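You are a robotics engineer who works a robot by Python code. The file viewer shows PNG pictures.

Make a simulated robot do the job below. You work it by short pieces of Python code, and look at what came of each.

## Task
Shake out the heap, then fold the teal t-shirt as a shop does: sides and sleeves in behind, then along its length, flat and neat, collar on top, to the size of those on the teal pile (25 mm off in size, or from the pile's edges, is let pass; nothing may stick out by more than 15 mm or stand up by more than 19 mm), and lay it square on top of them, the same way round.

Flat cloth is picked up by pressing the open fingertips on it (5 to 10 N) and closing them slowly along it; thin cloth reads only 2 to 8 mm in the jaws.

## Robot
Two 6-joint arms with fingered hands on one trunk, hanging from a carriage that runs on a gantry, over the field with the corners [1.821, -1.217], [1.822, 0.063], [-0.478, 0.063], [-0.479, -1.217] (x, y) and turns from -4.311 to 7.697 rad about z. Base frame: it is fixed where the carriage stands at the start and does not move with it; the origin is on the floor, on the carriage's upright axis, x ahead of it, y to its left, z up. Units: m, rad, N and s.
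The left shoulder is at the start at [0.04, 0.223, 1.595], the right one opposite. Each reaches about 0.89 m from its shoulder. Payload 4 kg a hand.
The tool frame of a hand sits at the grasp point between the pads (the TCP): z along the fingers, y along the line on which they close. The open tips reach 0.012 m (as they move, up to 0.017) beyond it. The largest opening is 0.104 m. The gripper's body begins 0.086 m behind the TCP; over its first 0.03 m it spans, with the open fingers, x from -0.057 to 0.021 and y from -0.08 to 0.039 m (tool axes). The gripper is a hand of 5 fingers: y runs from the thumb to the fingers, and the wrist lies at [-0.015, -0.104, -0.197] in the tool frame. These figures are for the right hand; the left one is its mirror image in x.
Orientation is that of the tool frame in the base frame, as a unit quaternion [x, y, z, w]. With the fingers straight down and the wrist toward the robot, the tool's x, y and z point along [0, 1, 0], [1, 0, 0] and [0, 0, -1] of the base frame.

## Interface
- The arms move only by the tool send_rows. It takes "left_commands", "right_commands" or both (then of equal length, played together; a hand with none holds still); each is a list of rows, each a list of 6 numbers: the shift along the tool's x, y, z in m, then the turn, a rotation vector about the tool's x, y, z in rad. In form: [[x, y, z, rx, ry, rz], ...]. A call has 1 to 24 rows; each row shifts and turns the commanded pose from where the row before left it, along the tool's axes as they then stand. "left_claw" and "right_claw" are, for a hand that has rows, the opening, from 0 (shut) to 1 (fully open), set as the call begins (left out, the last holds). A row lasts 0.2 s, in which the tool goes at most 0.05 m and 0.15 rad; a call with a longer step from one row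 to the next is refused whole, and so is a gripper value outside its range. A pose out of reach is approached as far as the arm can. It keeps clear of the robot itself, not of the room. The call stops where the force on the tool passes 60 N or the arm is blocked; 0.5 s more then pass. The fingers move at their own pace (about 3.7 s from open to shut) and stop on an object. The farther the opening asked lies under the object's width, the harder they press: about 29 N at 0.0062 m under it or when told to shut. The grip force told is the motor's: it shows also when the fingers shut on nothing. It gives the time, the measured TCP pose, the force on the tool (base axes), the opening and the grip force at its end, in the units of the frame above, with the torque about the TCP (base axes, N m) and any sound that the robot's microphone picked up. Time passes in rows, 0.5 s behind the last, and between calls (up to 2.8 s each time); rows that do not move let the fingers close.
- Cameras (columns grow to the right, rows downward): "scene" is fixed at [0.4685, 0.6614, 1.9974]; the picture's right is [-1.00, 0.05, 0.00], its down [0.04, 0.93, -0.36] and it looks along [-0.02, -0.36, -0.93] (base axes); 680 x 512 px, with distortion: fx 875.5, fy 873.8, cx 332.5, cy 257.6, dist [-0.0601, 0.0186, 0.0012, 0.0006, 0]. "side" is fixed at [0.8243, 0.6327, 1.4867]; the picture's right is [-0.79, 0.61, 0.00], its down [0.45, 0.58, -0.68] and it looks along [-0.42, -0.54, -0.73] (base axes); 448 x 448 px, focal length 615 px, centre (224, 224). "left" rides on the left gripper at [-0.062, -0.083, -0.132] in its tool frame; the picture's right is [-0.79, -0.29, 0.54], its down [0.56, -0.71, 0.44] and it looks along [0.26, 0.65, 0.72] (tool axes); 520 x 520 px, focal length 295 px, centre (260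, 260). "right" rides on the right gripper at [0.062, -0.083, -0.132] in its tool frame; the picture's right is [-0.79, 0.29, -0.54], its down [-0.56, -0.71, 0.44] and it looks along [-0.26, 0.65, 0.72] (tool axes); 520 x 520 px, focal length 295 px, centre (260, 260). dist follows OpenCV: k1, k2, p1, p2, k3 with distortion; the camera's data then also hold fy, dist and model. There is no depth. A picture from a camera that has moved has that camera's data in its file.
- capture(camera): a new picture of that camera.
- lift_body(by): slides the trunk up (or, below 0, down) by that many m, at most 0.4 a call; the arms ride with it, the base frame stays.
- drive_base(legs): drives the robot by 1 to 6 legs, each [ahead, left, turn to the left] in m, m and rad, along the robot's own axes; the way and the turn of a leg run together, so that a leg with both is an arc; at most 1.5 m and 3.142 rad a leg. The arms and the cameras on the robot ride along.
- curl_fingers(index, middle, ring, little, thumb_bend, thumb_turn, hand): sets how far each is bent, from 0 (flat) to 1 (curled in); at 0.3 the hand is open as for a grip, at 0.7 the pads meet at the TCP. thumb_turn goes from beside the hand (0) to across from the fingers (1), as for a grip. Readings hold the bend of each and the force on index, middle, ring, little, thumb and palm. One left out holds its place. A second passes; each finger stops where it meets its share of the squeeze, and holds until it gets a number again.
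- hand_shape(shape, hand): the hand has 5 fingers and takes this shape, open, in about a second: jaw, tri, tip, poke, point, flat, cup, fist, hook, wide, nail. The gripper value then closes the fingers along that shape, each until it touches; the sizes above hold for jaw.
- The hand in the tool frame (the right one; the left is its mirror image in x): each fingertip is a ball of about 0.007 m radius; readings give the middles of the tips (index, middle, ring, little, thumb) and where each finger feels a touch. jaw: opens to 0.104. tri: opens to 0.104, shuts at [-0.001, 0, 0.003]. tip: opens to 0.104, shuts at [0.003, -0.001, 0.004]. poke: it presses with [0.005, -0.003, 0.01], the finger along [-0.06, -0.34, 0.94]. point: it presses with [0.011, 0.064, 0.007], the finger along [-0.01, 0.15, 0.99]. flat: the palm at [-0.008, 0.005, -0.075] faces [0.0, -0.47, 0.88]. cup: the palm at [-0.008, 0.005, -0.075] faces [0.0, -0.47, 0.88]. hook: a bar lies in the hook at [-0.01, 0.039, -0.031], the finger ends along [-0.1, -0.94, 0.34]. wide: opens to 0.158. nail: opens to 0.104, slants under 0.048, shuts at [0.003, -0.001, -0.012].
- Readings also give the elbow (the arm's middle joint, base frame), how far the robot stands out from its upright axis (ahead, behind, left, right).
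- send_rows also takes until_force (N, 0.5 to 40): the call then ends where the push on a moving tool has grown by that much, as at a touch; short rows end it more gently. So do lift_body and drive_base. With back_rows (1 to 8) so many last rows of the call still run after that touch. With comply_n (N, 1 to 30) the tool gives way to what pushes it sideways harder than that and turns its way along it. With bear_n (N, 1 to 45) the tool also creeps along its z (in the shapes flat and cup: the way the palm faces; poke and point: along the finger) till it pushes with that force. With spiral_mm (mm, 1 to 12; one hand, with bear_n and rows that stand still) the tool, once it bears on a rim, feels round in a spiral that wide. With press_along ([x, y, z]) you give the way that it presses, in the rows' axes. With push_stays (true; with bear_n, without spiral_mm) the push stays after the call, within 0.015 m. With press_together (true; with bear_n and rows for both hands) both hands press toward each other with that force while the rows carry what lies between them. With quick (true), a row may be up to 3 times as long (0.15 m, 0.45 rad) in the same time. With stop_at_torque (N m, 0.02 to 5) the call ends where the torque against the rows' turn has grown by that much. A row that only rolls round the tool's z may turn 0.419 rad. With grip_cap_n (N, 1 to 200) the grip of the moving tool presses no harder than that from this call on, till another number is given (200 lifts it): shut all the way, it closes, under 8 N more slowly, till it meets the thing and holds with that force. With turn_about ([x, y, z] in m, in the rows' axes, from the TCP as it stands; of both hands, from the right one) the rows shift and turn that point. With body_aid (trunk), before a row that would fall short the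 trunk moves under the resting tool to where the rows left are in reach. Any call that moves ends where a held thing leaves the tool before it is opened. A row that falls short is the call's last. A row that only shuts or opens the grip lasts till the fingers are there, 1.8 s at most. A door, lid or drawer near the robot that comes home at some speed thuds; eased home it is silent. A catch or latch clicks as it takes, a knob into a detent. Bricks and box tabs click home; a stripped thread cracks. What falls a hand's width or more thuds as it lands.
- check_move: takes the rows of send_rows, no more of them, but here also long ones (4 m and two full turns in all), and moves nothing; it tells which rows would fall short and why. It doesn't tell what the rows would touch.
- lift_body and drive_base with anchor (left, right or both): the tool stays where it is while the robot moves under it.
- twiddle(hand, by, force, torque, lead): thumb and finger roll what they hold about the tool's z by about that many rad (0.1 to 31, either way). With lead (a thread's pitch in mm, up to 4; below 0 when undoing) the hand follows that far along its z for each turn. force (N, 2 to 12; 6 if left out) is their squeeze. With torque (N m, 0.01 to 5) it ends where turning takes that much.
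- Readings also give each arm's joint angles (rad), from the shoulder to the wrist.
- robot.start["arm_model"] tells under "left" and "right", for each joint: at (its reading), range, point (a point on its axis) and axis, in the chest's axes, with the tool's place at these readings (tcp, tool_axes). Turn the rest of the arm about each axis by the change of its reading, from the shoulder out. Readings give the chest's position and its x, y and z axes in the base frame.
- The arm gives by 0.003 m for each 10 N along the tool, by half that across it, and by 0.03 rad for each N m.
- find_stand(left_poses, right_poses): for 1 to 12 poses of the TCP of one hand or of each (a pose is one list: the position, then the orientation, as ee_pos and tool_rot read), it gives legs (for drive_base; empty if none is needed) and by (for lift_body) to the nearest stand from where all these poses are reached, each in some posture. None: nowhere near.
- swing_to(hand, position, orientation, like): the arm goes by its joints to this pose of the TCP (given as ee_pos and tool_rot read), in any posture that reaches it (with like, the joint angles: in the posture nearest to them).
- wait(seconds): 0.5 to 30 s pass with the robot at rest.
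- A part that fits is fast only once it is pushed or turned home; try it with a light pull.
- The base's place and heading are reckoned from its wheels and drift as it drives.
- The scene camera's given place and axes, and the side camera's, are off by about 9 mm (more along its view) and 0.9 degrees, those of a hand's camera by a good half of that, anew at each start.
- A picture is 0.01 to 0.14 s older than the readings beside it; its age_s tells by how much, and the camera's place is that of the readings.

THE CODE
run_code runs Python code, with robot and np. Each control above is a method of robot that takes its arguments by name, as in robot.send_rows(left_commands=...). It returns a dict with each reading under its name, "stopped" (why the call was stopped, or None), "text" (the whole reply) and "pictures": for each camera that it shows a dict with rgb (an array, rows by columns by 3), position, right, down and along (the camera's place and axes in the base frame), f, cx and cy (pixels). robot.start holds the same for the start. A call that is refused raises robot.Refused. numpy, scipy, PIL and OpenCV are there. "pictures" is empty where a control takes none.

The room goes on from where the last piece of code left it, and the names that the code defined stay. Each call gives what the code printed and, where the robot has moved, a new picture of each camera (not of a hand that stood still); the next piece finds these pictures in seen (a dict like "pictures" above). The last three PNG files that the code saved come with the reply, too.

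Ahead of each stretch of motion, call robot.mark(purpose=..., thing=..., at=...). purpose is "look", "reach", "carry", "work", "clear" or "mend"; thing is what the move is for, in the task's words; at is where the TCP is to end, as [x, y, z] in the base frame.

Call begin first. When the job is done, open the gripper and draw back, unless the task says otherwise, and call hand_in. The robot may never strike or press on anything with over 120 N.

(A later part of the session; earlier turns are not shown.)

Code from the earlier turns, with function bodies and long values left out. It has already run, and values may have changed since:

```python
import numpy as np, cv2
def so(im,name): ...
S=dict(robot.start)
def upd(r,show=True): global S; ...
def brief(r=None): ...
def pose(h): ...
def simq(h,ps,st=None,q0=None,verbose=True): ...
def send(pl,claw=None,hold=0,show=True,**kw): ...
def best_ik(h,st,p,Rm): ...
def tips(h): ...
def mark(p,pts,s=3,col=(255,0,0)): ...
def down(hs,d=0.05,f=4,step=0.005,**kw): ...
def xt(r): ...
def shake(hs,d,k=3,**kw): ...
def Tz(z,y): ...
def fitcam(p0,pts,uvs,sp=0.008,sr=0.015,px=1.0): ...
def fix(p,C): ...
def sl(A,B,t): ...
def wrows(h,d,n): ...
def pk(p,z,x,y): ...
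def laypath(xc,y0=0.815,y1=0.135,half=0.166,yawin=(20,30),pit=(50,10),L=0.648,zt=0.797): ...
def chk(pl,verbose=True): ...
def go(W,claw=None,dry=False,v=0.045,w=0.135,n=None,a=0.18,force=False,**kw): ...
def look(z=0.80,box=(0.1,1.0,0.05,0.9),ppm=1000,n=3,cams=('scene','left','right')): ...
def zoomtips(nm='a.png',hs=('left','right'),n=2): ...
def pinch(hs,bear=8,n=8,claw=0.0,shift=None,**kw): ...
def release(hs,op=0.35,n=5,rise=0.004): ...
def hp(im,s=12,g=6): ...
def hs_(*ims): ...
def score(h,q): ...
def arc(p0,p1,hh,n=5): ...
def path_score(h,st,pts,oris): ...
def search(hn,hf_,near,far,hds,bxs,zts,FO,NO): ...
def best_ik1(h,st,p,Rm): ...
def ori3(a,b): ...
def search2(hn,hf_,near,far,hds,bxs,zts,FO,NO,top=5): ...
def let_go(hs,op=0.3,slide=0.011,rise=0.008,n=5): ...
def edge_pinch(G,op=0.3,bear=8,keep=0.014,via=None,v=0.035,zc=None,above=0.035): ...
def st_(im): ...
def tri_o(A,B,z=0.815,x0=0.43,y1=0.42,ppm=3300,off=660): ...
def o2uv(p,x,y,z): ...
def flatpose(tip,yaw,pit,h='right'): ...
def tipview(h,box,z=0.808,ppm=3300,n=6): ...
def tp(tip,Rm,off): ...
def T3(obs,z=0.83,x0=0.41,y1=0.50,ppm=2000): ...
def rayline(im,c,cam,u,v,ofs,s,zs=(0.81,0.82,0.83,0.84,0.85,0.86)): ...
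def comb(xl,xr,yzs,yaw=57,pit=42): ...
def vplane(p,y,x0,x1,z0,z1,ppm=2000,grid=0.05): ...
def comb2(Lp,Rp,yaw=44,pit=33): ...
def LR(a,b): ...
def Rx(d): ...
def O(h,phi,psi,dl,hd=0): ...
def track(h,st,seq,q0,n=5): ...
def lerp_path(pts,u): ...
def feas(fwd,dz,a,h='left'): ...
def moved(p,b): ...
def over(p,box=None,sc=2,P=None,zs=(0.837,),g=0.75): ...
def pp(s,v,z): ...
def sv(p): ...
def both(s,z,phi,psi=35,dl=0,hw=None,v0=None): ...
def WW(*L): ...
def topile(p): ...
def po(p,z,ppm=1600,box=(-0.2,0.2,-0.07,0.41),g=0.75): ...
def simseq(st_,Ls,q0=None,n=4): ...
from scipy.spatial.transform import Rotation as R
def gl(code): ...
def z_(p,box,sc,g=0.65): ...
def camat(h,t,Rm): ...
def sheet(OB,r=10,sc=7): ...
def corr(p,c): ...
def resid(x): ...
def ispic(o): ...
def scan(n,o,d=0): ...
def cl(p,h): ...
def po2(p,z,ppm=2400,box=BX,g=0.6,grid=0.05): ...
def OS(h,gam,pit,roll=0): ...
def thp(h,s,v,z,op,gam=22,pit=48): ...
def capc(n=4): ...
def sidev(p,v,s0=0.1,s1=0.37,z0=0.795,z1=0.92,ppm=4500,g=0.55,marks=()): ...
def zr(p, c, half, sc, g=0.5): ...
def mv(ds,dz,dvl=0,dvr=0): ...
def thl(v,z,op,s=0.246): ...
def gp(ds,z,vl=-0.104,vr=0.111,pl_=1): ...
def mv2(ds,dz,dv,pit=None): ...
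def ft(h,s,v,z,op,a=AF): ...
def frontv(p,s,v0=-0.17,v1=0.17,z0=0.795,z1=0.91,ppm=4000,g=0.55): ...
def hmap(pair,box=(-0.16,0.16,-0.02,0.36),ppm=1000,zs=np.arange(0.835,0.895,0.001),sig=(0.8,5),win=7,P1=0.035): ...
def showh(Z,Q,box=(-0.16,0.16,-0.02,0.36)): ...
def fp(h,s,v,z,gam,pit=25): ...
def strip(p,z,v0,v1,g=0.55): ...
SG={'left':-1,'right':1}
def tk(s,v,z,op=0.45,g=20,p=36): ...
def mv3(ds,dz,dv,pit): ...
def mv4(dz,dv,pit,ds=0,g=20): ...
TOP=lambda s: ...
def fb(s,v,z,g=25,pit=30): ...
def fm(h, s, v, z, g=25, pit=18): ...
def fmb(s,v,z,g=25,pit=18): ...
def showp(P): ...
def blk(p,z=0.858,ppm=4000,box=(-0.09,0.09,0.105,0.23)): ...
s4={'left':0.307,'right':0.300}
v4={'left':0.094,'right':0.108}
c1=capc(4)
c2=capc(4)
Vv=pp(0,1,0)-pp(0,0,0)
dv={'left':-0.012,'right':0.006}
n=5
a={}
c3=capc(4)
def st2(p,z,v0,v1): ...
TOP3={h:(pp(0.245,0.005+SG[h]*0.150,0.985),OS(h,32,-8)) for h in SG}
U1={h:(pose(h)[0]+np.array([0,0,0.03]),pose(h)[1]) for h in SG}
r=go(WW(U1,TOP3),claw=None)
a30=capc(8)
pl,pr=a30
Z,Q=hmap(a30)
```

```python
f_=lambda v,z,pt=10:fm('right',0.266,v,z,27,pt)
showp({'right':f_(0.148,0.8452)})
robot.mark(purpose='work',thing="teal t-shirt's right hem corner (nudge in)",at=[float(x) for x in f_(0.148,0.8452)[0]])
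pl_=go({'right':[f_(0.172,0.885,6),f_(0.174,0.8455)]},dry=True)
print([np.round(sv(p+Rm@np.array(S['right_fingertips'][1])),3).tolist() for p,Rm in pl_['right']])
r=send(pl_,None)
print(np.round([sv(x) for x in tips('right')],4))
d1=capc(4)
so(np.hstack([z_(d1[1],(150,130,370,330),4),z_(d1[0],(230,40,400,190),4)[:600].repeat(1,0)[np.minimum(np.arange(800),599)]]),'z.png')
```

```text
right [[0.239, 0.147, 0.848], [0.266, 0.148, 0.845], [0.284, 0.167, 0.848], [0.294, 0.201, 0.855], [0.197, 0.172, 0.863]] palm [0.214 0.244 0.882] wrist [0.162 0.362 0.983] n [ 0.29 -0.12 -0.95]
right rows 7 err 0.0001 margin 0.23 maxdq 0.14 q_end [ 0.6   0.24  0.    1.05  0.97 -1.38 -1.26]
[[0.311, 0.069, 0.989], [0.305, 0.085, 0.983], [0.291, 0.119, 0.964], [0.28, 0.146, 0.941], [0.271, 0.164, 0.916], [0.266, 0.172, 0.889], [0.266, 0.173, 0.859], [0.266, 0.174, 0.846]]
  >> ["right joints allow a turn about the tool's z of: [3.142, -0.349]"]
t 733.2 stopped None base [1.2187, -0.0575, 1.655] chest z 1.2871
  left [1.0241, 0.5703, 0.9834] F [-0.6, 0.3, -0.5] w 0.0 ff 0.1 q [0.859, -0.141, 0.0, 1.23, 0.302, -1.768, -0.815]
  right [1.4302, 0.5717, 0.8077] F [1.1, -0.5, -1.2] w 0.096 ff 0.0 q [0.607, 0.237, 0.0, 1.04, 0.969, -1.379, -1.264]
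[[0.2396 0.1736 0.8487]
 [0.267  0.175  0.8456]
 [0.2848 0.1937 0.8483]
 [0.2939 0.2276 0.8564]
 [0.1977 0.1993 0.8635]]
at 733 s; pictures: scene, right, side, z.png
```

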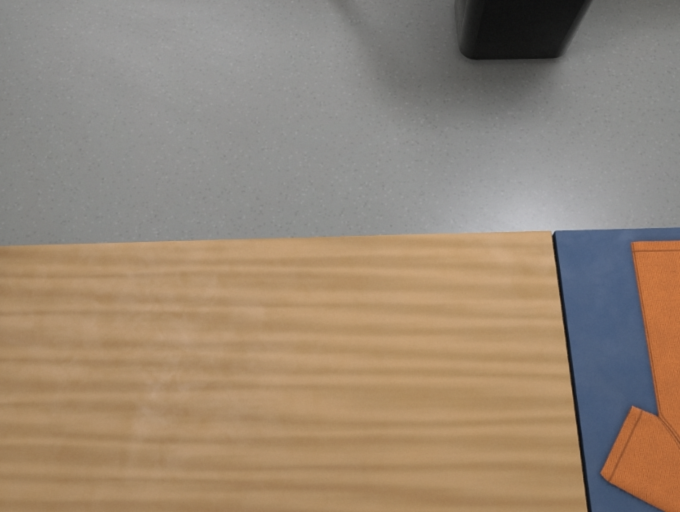

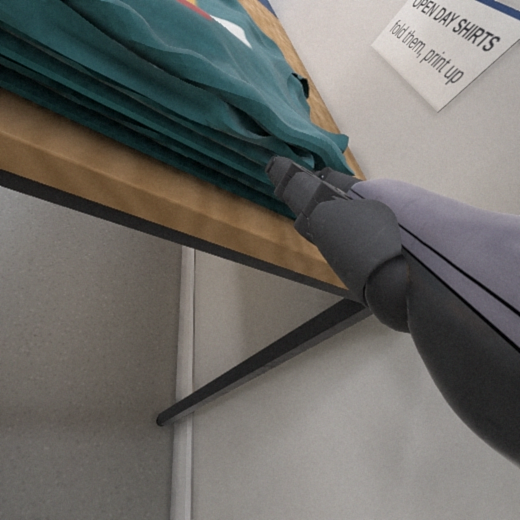

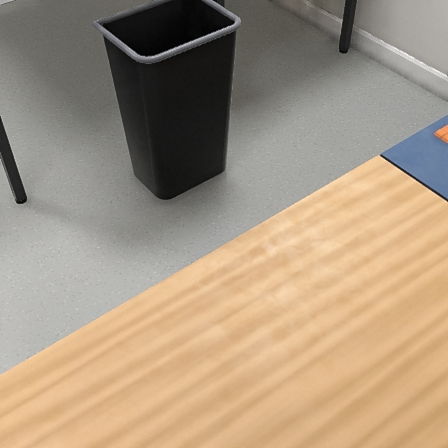

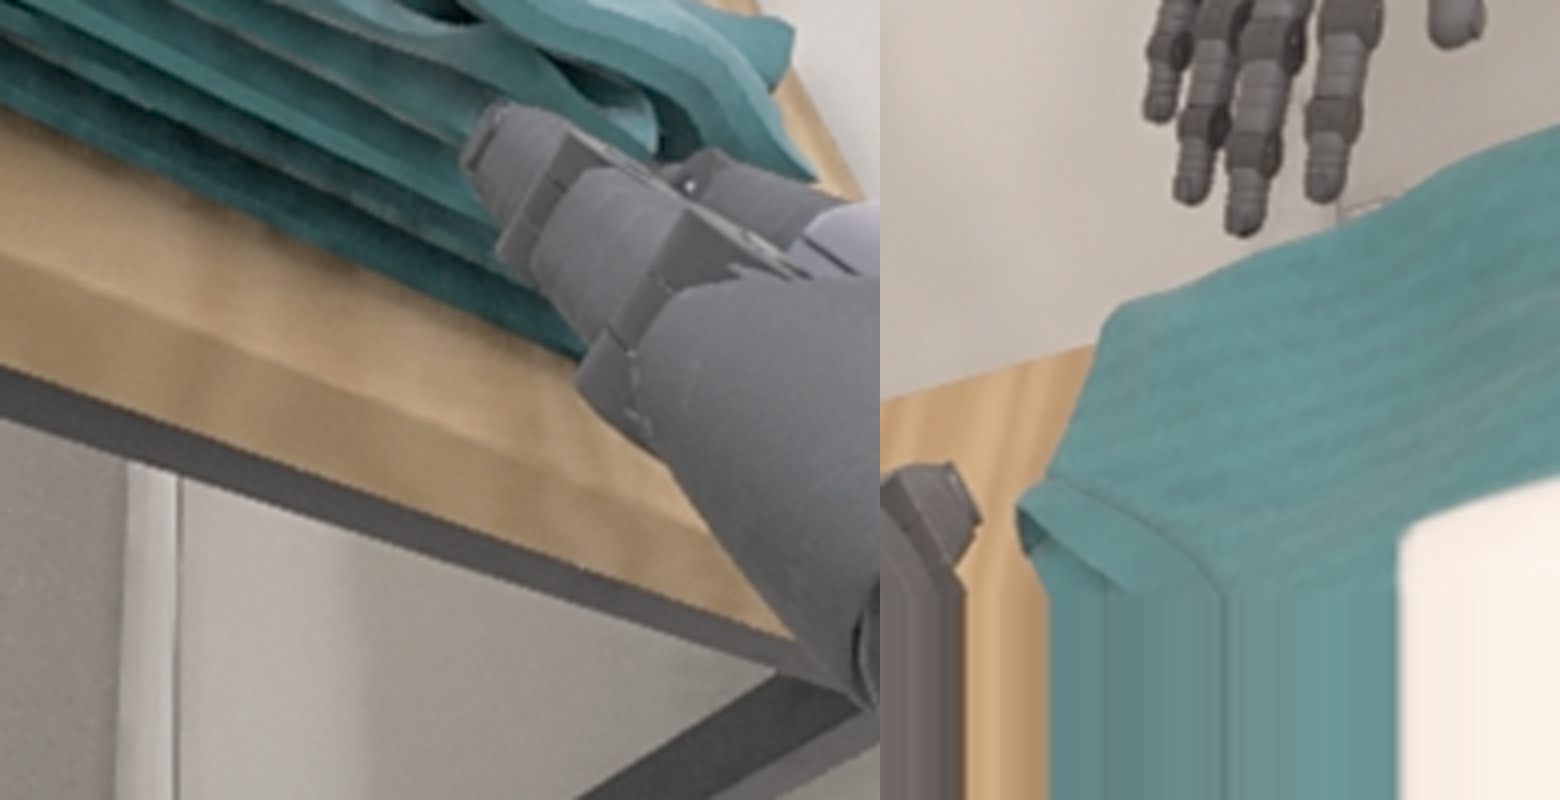

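```python
so(sidev(d1[1],0.152,0.12,0.34,ppm=6000,marks=[(0.267,0.8456),(0.24,0.8487)]),'s.png')
print(sv(d1[1]['position']))
```

```text
[0.1047 0.3297 0.9254]
at 733 s; pictures: s.png
```

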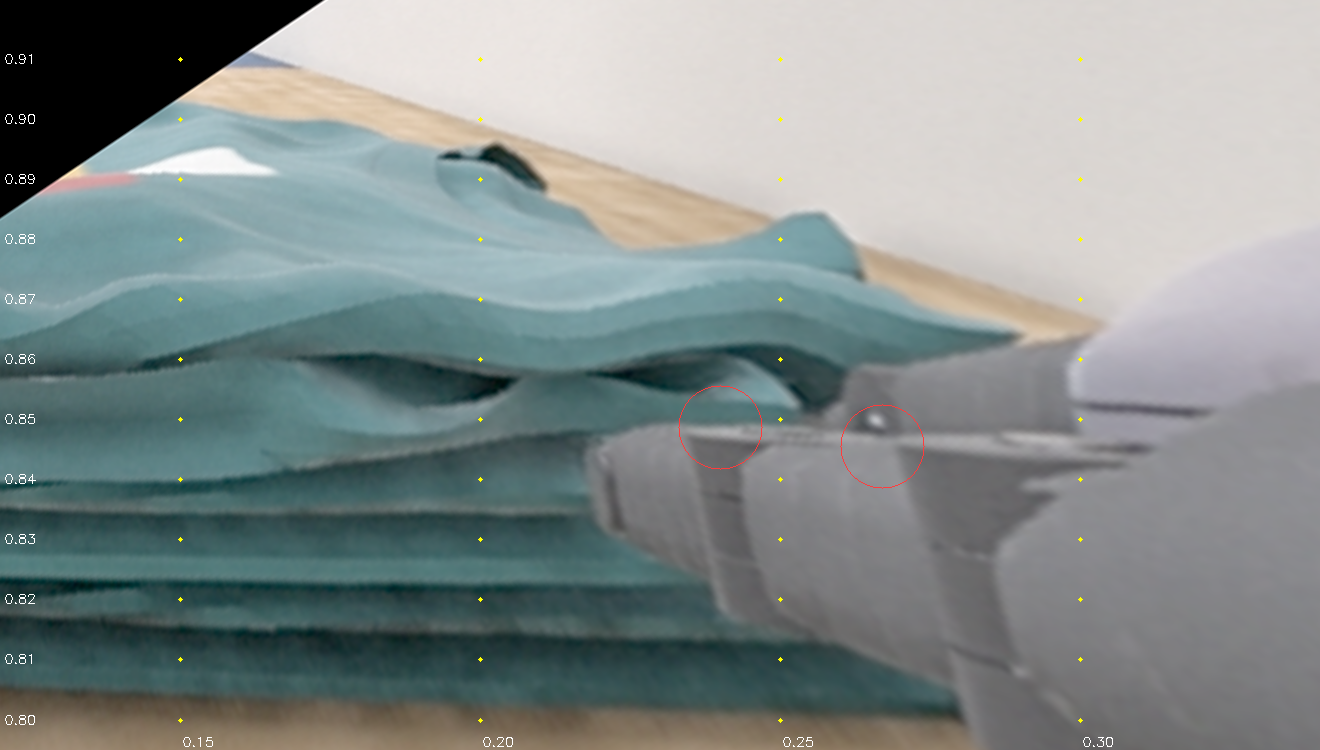

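```python
p,Rm=pose('right');tp=p+Rm@np.array(S['right_fingertips'][1]);d=pp(0.267,0.1465,0.845)-tp;n=7
r=upd(robot.send_rows(right_commands=[[float(x) for x in np.r_[Rm.T@d/n,0,0,0]]]*n));xt(r)
print(np.round([sv(x) for x in tips('right')],4),S['right_contact_force'])
robot.mark(purpose='clear',thing='teal t-shirt',at=[float(x) for x in TOP3['right'][0]])
r=go({'right':[f_(0.168,0.847),f_(0.170,0.89,6),TOP3['right']]})
a31=capc(8);pl,pr=a31
so(np.hstack([po2(pl,0.858,2000),po2(pr,0.858,2000)]),'o.png')
so(np.hstack([strip(pl,0.842,-0.17,-0.09),strip(pl,0.854,-0.17,-0.09),strip(pr,0.856,0.10,0.18),strip(pr,0.842,0.10,0.18)])[:860],'s.png')
Z,Q=hmap(a31);so(showh(Z,Q),'h.png')
```

```text
t 734.9 stopped None base [1.2187, -0.0575, 1.655] chest z 1.2871
  left [1.0244, 0.5705, 0.9835] F [-0.5, 0.3, -0.5] w 0.0 ff 0.1 q [0.859, -0.141, 0.0, 1.23, 0.302, -1.768, -0.815]
  right [1.402, 0.5696, 0.8075] F [1.6, -0.7, -1.1] w 0.096 ff 0.1 q [0.585, 0.185, 0.0, 1.093, 0.916, -1.37, -1.222]
[[0.2399 0.1454 0.8485]
 [0.2674 0.1468 0.8454]
 [0.2851 0.1656 0.8481]
 [0.2942 0.1995 0.8562]
 [0.198  0.171  0.8633]] [1.6, -0.7, -1.1]
right rows 7 err 0.0001 margin 0.23 maxdq 0.16 q_end [ 0.86 -0.1   0.    1.24  0.34 -1.78 -0.82]
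  >> ["right joints allow a turn about the tool's z of: [1.047, -0.698]"]
t 737.2 stopped None base [1.2187, -0.0575, 1.655] chest z 1.287
  left [1.0243, 0.5704, 0.9834] F [-0.6, 0.2, -0.3] w 0.0 ff 0.1 q [0.86, -0.143, 0.0, 1.23, 0.302, -1.768, -0.815]
  right [1.322, 0.5955, 0.9846] F [0.2, -0.3, -0.9] w 0.096 ff 0.1 q [0.864, -0.105, 0.0, 1.23, 0.344, -1.78, -0.82]
at 737 s; pictures: scene, right, side, o.png, s.png, h.png
```

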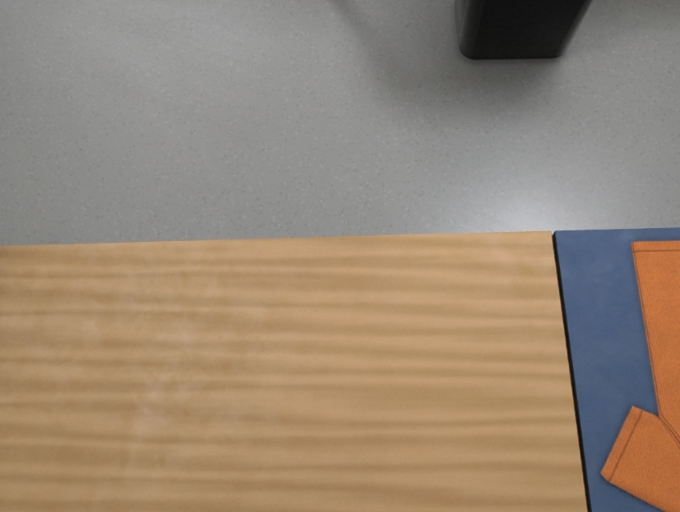

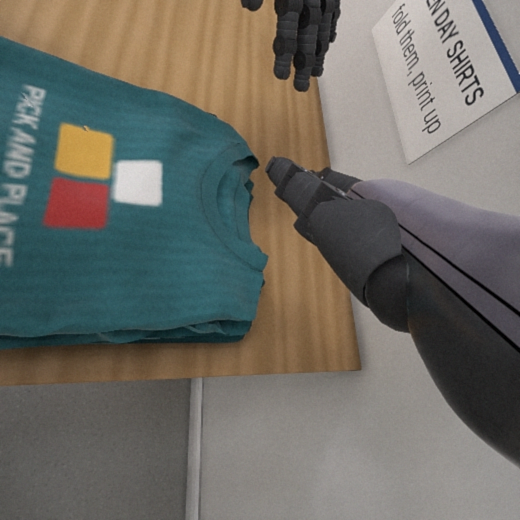

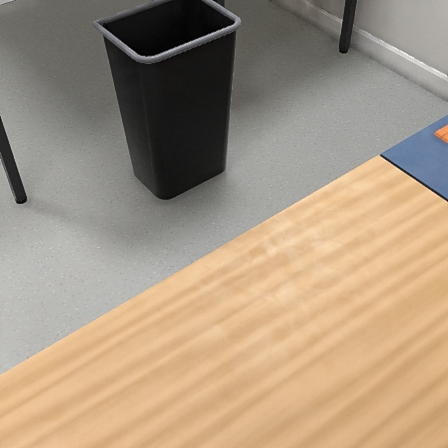

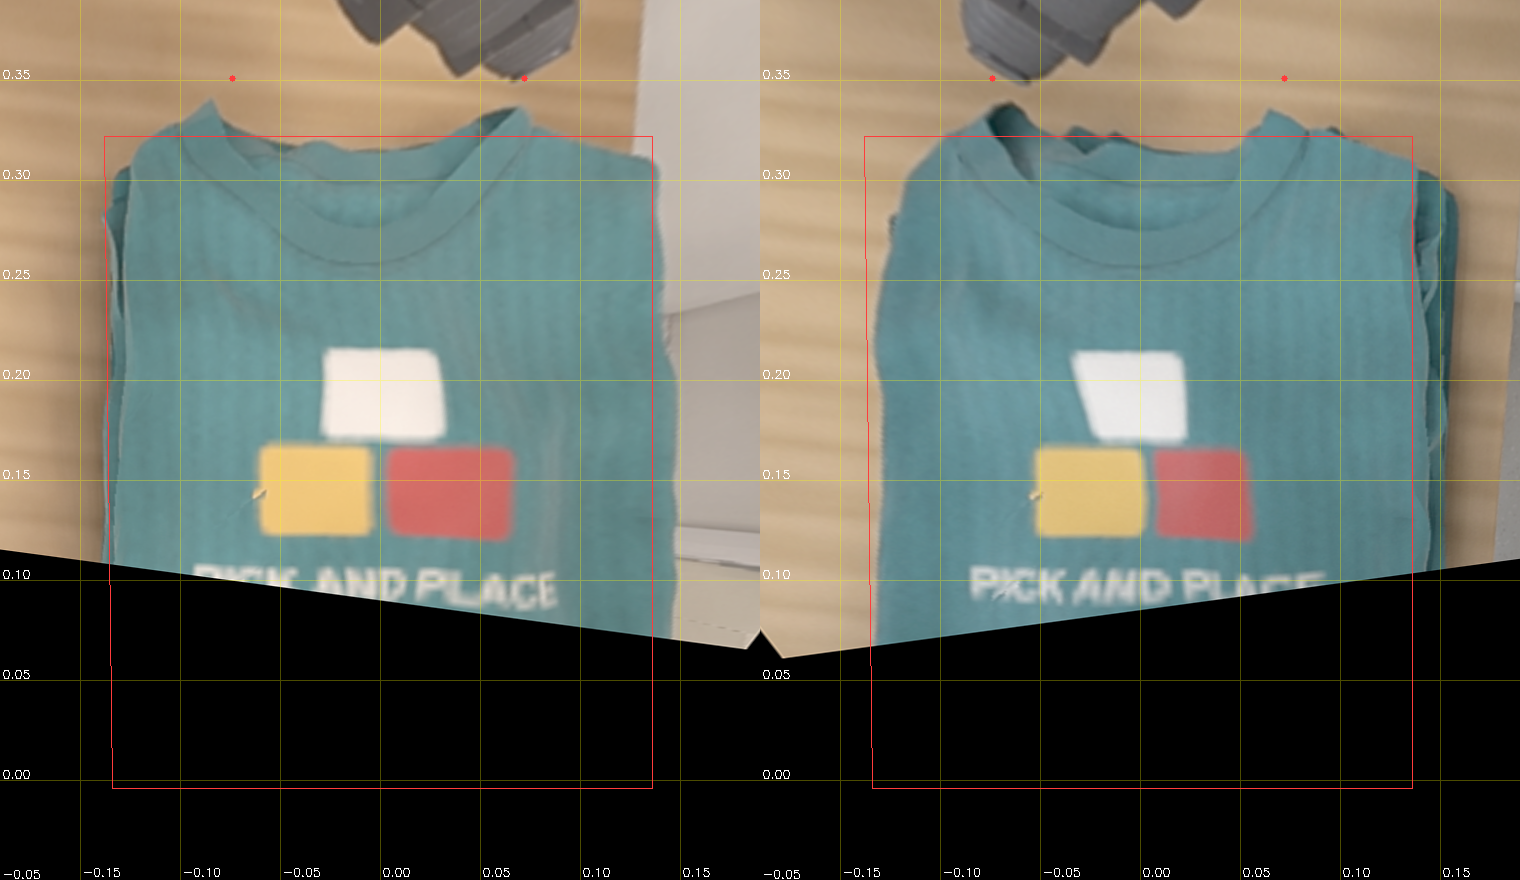

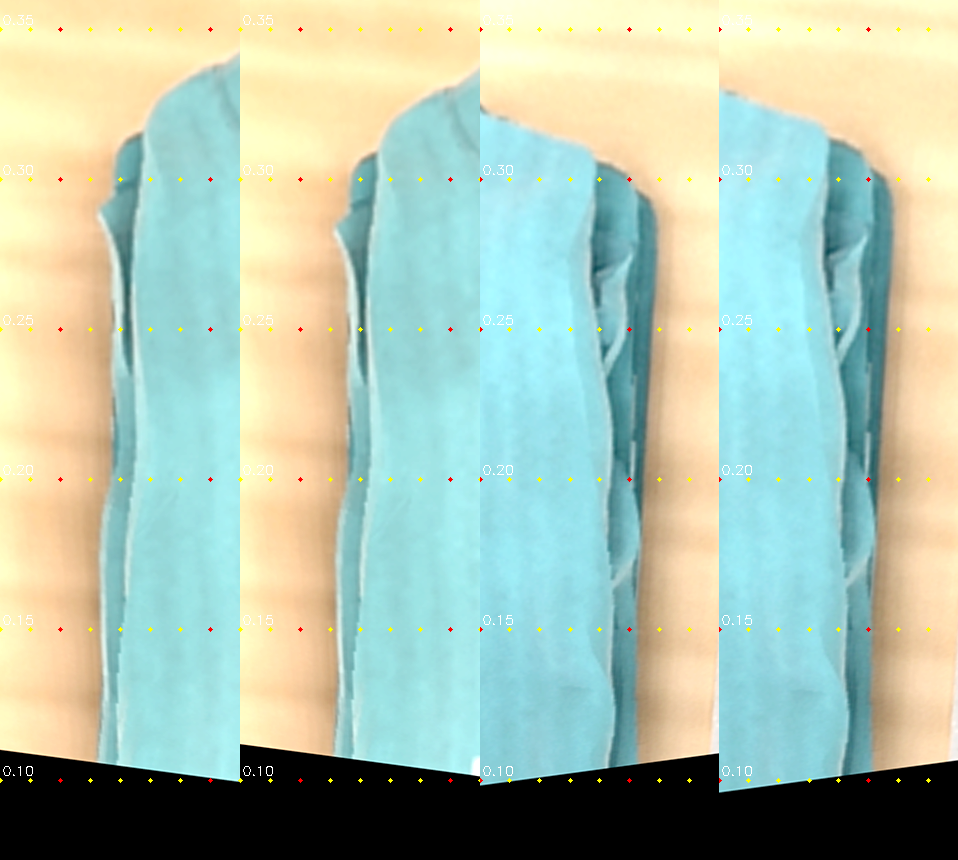

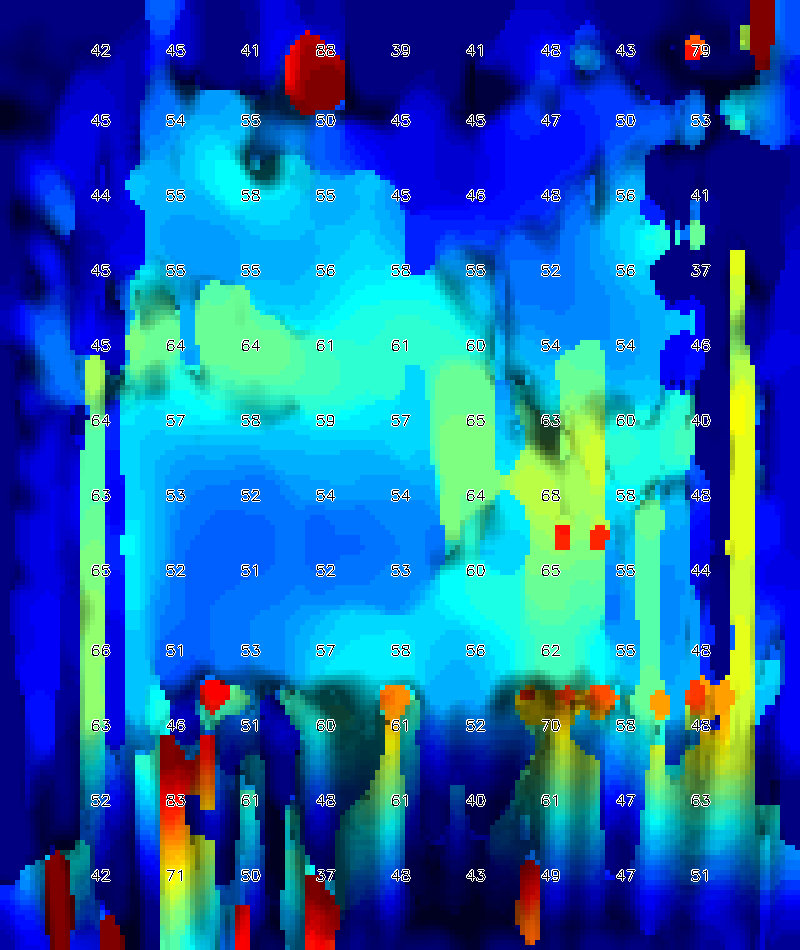

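```python
END={h:(pp(0.09,0.005+SG[h]*0.21,1.05),OS(h,32,-10)) for h in SG}
robot.mark(purpose='clear',thing='teal t-shirt',at=[float(x) for x in END['right'][0]])
pl_=go(WW(END),dry=True)
a={}
for h,ps in pl_.items():
    rows=[]
    for (p0,R0),(p1,R1) in zip(ps[:-1],ps[1:]):
        rows.append([float(x) for x in np.r_[R0.T@(p1-p0),R.from_matrix(R0.T@R1).as_rotvec()]])
    a[h+'_commands']=rows;a[h+'_claw']=1.0
r=upd(robot.send_rows(**a));xt(r);brief()
print(S['left_fingertips'],S['right_fingertips'])
a32=capc(6)
so(np.hstack([po2(a32[0],0.856,2000),po2(a32[1],0.856,2000)]),'o.png')
```

```text
left rows 5 err 0.1202 margin 0.00 maxdq 0.21 q_end [ 0.63 -0.02  0.    2.04  0.54 -2.01 -0.57]
right rows 5 err 0.1128 margin 0.00 maxdq 0.21 q_end [ 0.62  0.06  0.    2.05  0.63 -2.01 -0.53]
CHECK: left hand would fall short: row 3, 4, 5 (row 3: joint 5 at its end (1 is at the shoulder); short by 0.038 m and 0.0 rad; the last pose is in reach with the trunk moved by 0.05 m; with body_aid the robot looks for a place from which the rows are in reach)
right hand would fall short: row 3, 4, 5 (row 3: joint 5 at its end (1 is at the shoulder); short by 0.038 m and 0.017 rad; another posture of the arm reaches the last pose; with body_aid the robot looks for a place from which the rows are in reach)
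left fingertips at the last pose, as now bent (base frame): [[1.064, 0.459, 1.058], [1.057, 0.485, 1.052], [1.035, 0.5, 1.057], [1.005, 0.507, 1.073], [1.051, 0.418, 1.087]]
right fingertips at the last pose, as now bent (base frame): [[1.3, 0.479, 1.058], [1.304, 0.505, 1.051], [1.321, 0.524, 1.056], [1.351, 0.536, 1.073], [1.319, 0.44, 1.086]]
t 738.3 stopped None base [1.2186, -0.0575, 1.655] chest z 1.2871
  left [1.004, 0.5058, 1.0109] F [-0.3, 0.4, -0.4] w 0.0 ff 0.1 q [0.728, -0.12, 0.0, 1.599, 0.33, -2.009, -0.761]
  right [1.3513, 0.5358, 1.0106] F [0.9, -0.9, -1.0] w 0.096 ff 0.1 q [0.726, -0.075, 0.0, 1.604, 0.382, -2.007, -0.75]
  >> ['left hand out of reach, approached as far as the arm can: row 3 (row 3: joint 5 at its end (1 is at the shoulder); short by 0.038 m and 0.0 rad)', 'right hand out of reach, approached as far as the arm can: row 3 (row 3: joint 5 at its end (1 is at the shoulder); short by 0.038 m and 0.017 rad)']
t 738.3 stopped None base [1.2186, -0.0575, 1.655] chest z 1.2871
  left [1.004, 0.5058, 1.0109] F [-0.3, 0.4, -0.4] w 0.0 ff 0.1 q [0.728, -0.12, 0.0, 1.599, 0.33, -2.009, -0.761]
  right [1.3513, 0.5358, 1.0106] F [0.9, -0.9, -1.0] w 0.096 ff 0.1 q [0.726, -0.075, 0.0, 1.604, 0.382, -2.007, -0.75]
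[[-0.0154, 0.0966, -0.0247], [0.0094, 0.106, -0.02], [0.0351, 0.0964, -0.0238], [0.0588, 0.0756, -0.036], [-0.0403, 0.0555, -0.0472]] [[0.0146, 0.0956, -0.0249], [-0.0105, 0.1061, -0.0198], [-0.0348, 0.098, -0.0239], [-0.0583, 0.0737, -0.0363], [0.0403, 0.057, -0.0468]]
at 738 s; pictures: scene, right, left, side, o.png
```

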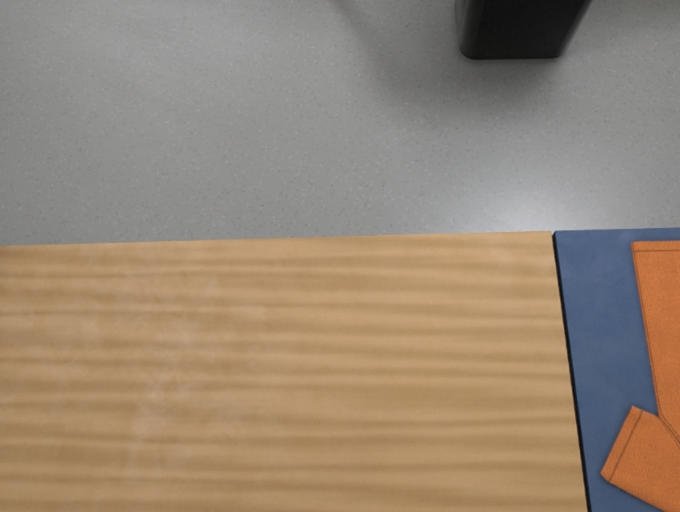

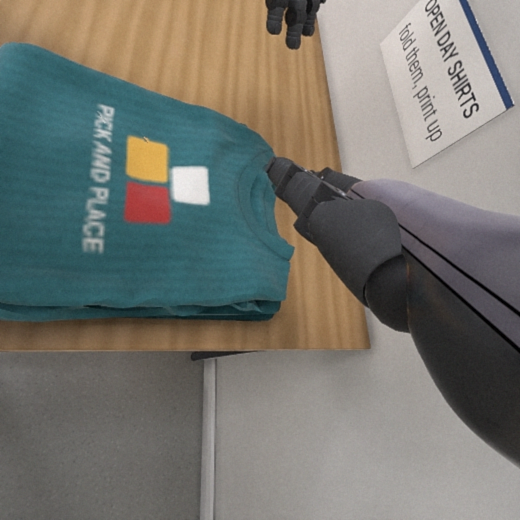

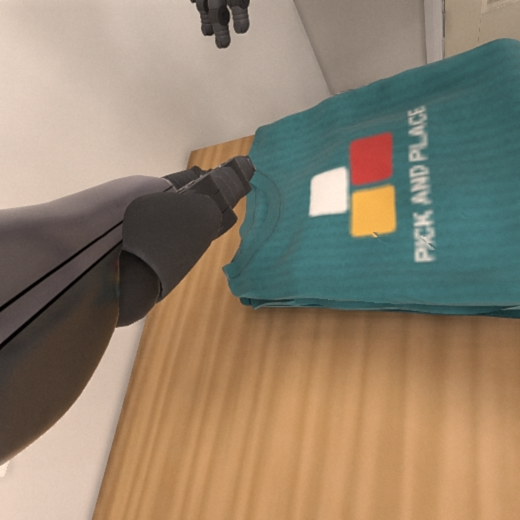

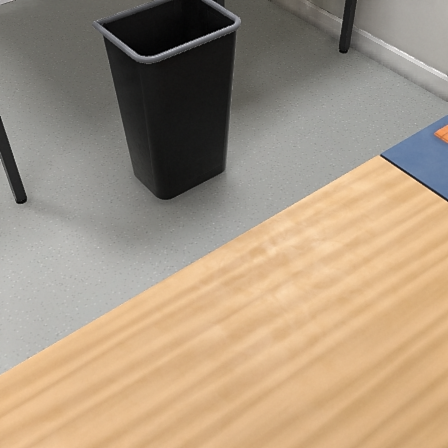

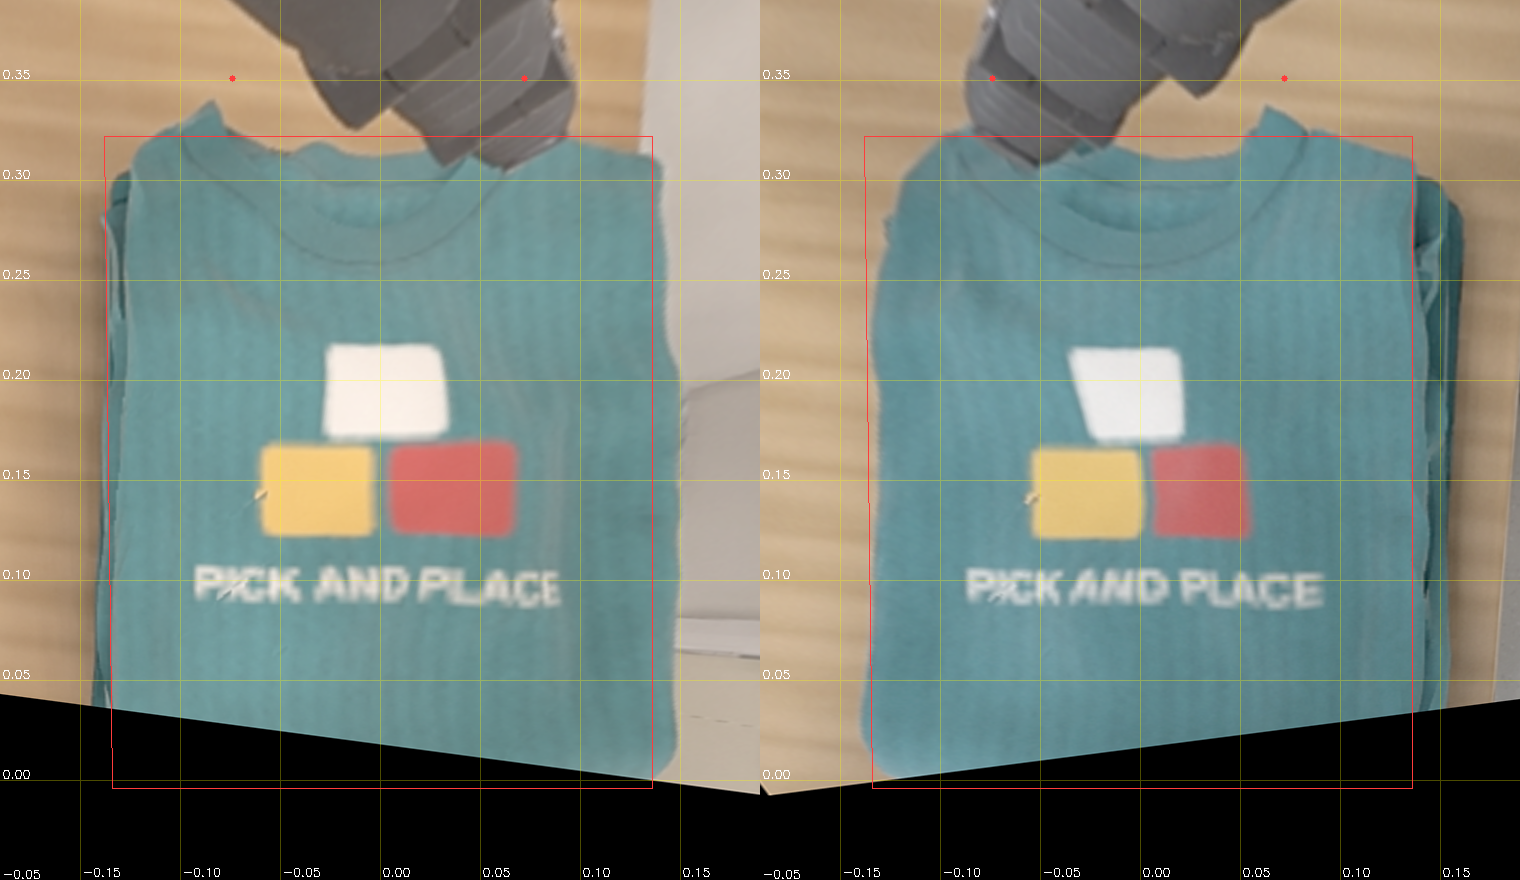

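```python
for h in SG:
    r=upd(robot.hand_shape(shape='jaw',hand=h))
brief()
for h in SG: print(h,'lowest tip z',tips(h)[:,2].min().round(3))
a33=capc(4)
so(np.hstack([strip(a32[0],0.842,-0.17,-0.09),strip(a32[0],0.854,-0.17,-0.09),strip(a32[1],0.856,0.10,0.18),strip(a32[1],0.842,0.10,0.18)]),'s.png')
```

```text
t 739.2 stopped None base [1.2186, -0.0575, 1.655] chest z 1.287
  left [1.0044, 0.5054, 1.0105] F [-0.5, 0.2, -0.3] w 0.0981 ff 0.1 q [0.728, -0.12, 0.0, 1.597, 0.33, -2.009, -0.761]
  right [1.3521, 0.5349, 1.0109] F [0.8, -0.5, -0.9] w 0.096 ff 0.0 q [0.728, -0.073, 0.0, 1.604, 0.384, -2.011, -0.749]
t 740.1 stopped None base [1.2187, -0.0575, 1.655] chest z 1.287
  left [1.0044, 0.5055, 1.0106] F [-0.4, 0.3, -0.2] w 0.1022 ff 0.0 q [0.728, -0.12, 0.0, 1.597, 0.33, -2.009, -0.761]
  right [1.3521, 0.5349, 1.0108] F [0.5, -0.6, -0.9] w 0.0997 ff 0.0 q [0.726, -0.073, 0.0, 1.604, 0.386, -2.011, -0.749]
t 740.1 stopped None base [1.2187, -0.0575, 1.655] chest z 1.287
  left [1.0044, 0.5055, 1.0106] F [-0.4, 0.3, -0.2] w 0.1022 ff 0.0 q [0.728, -0.12, 0.0, 1.597, 0.33, -2.009, -0.761]
  right [1.3521, 0.5349, 1.0108] F [0.5, -0.6, -0.9] w 0.0997 ff 0.0 q [0.726, -0.073, 0.0, 1.604, 0.386, -2.011, -0.749]
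left lowest tip z 0.997
right lowest tip z 0.998
at 740 s; pictures: scene, right, left, side, s.png
```

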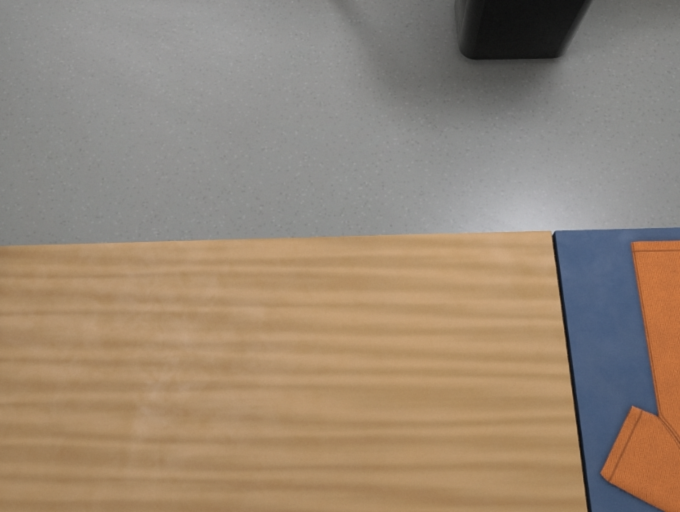

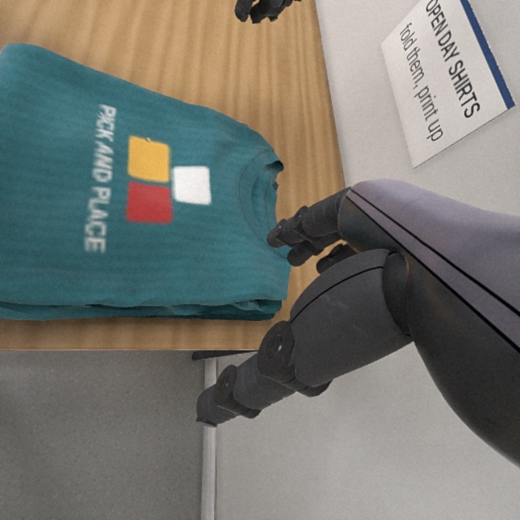

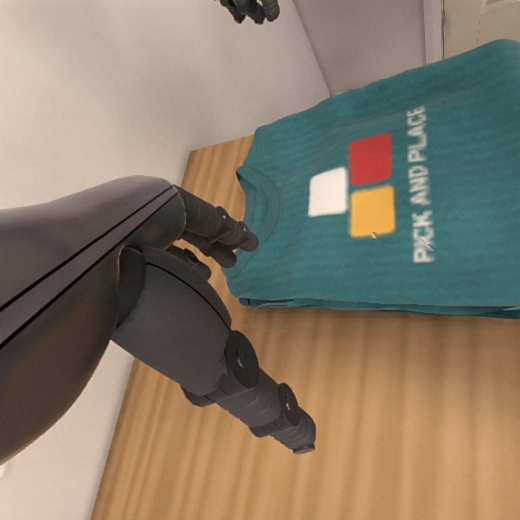

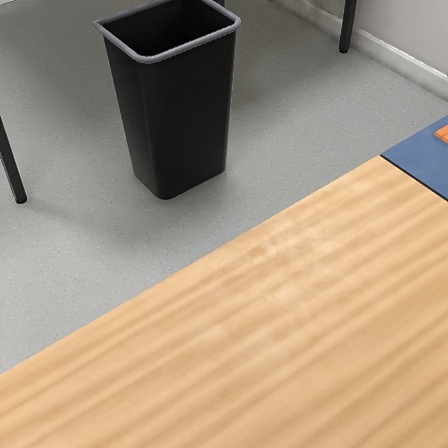

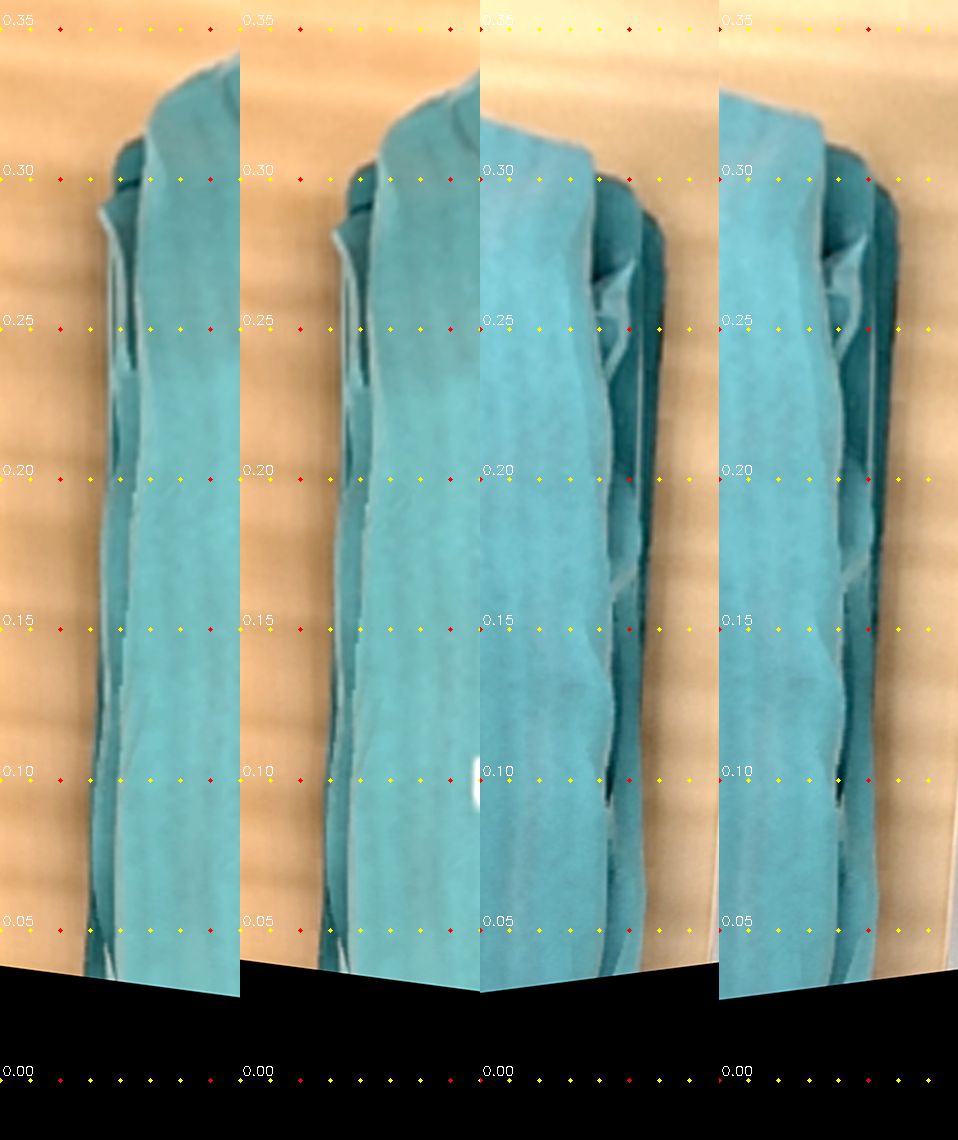

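Request:
hand_in()

```text
Handed in.
```

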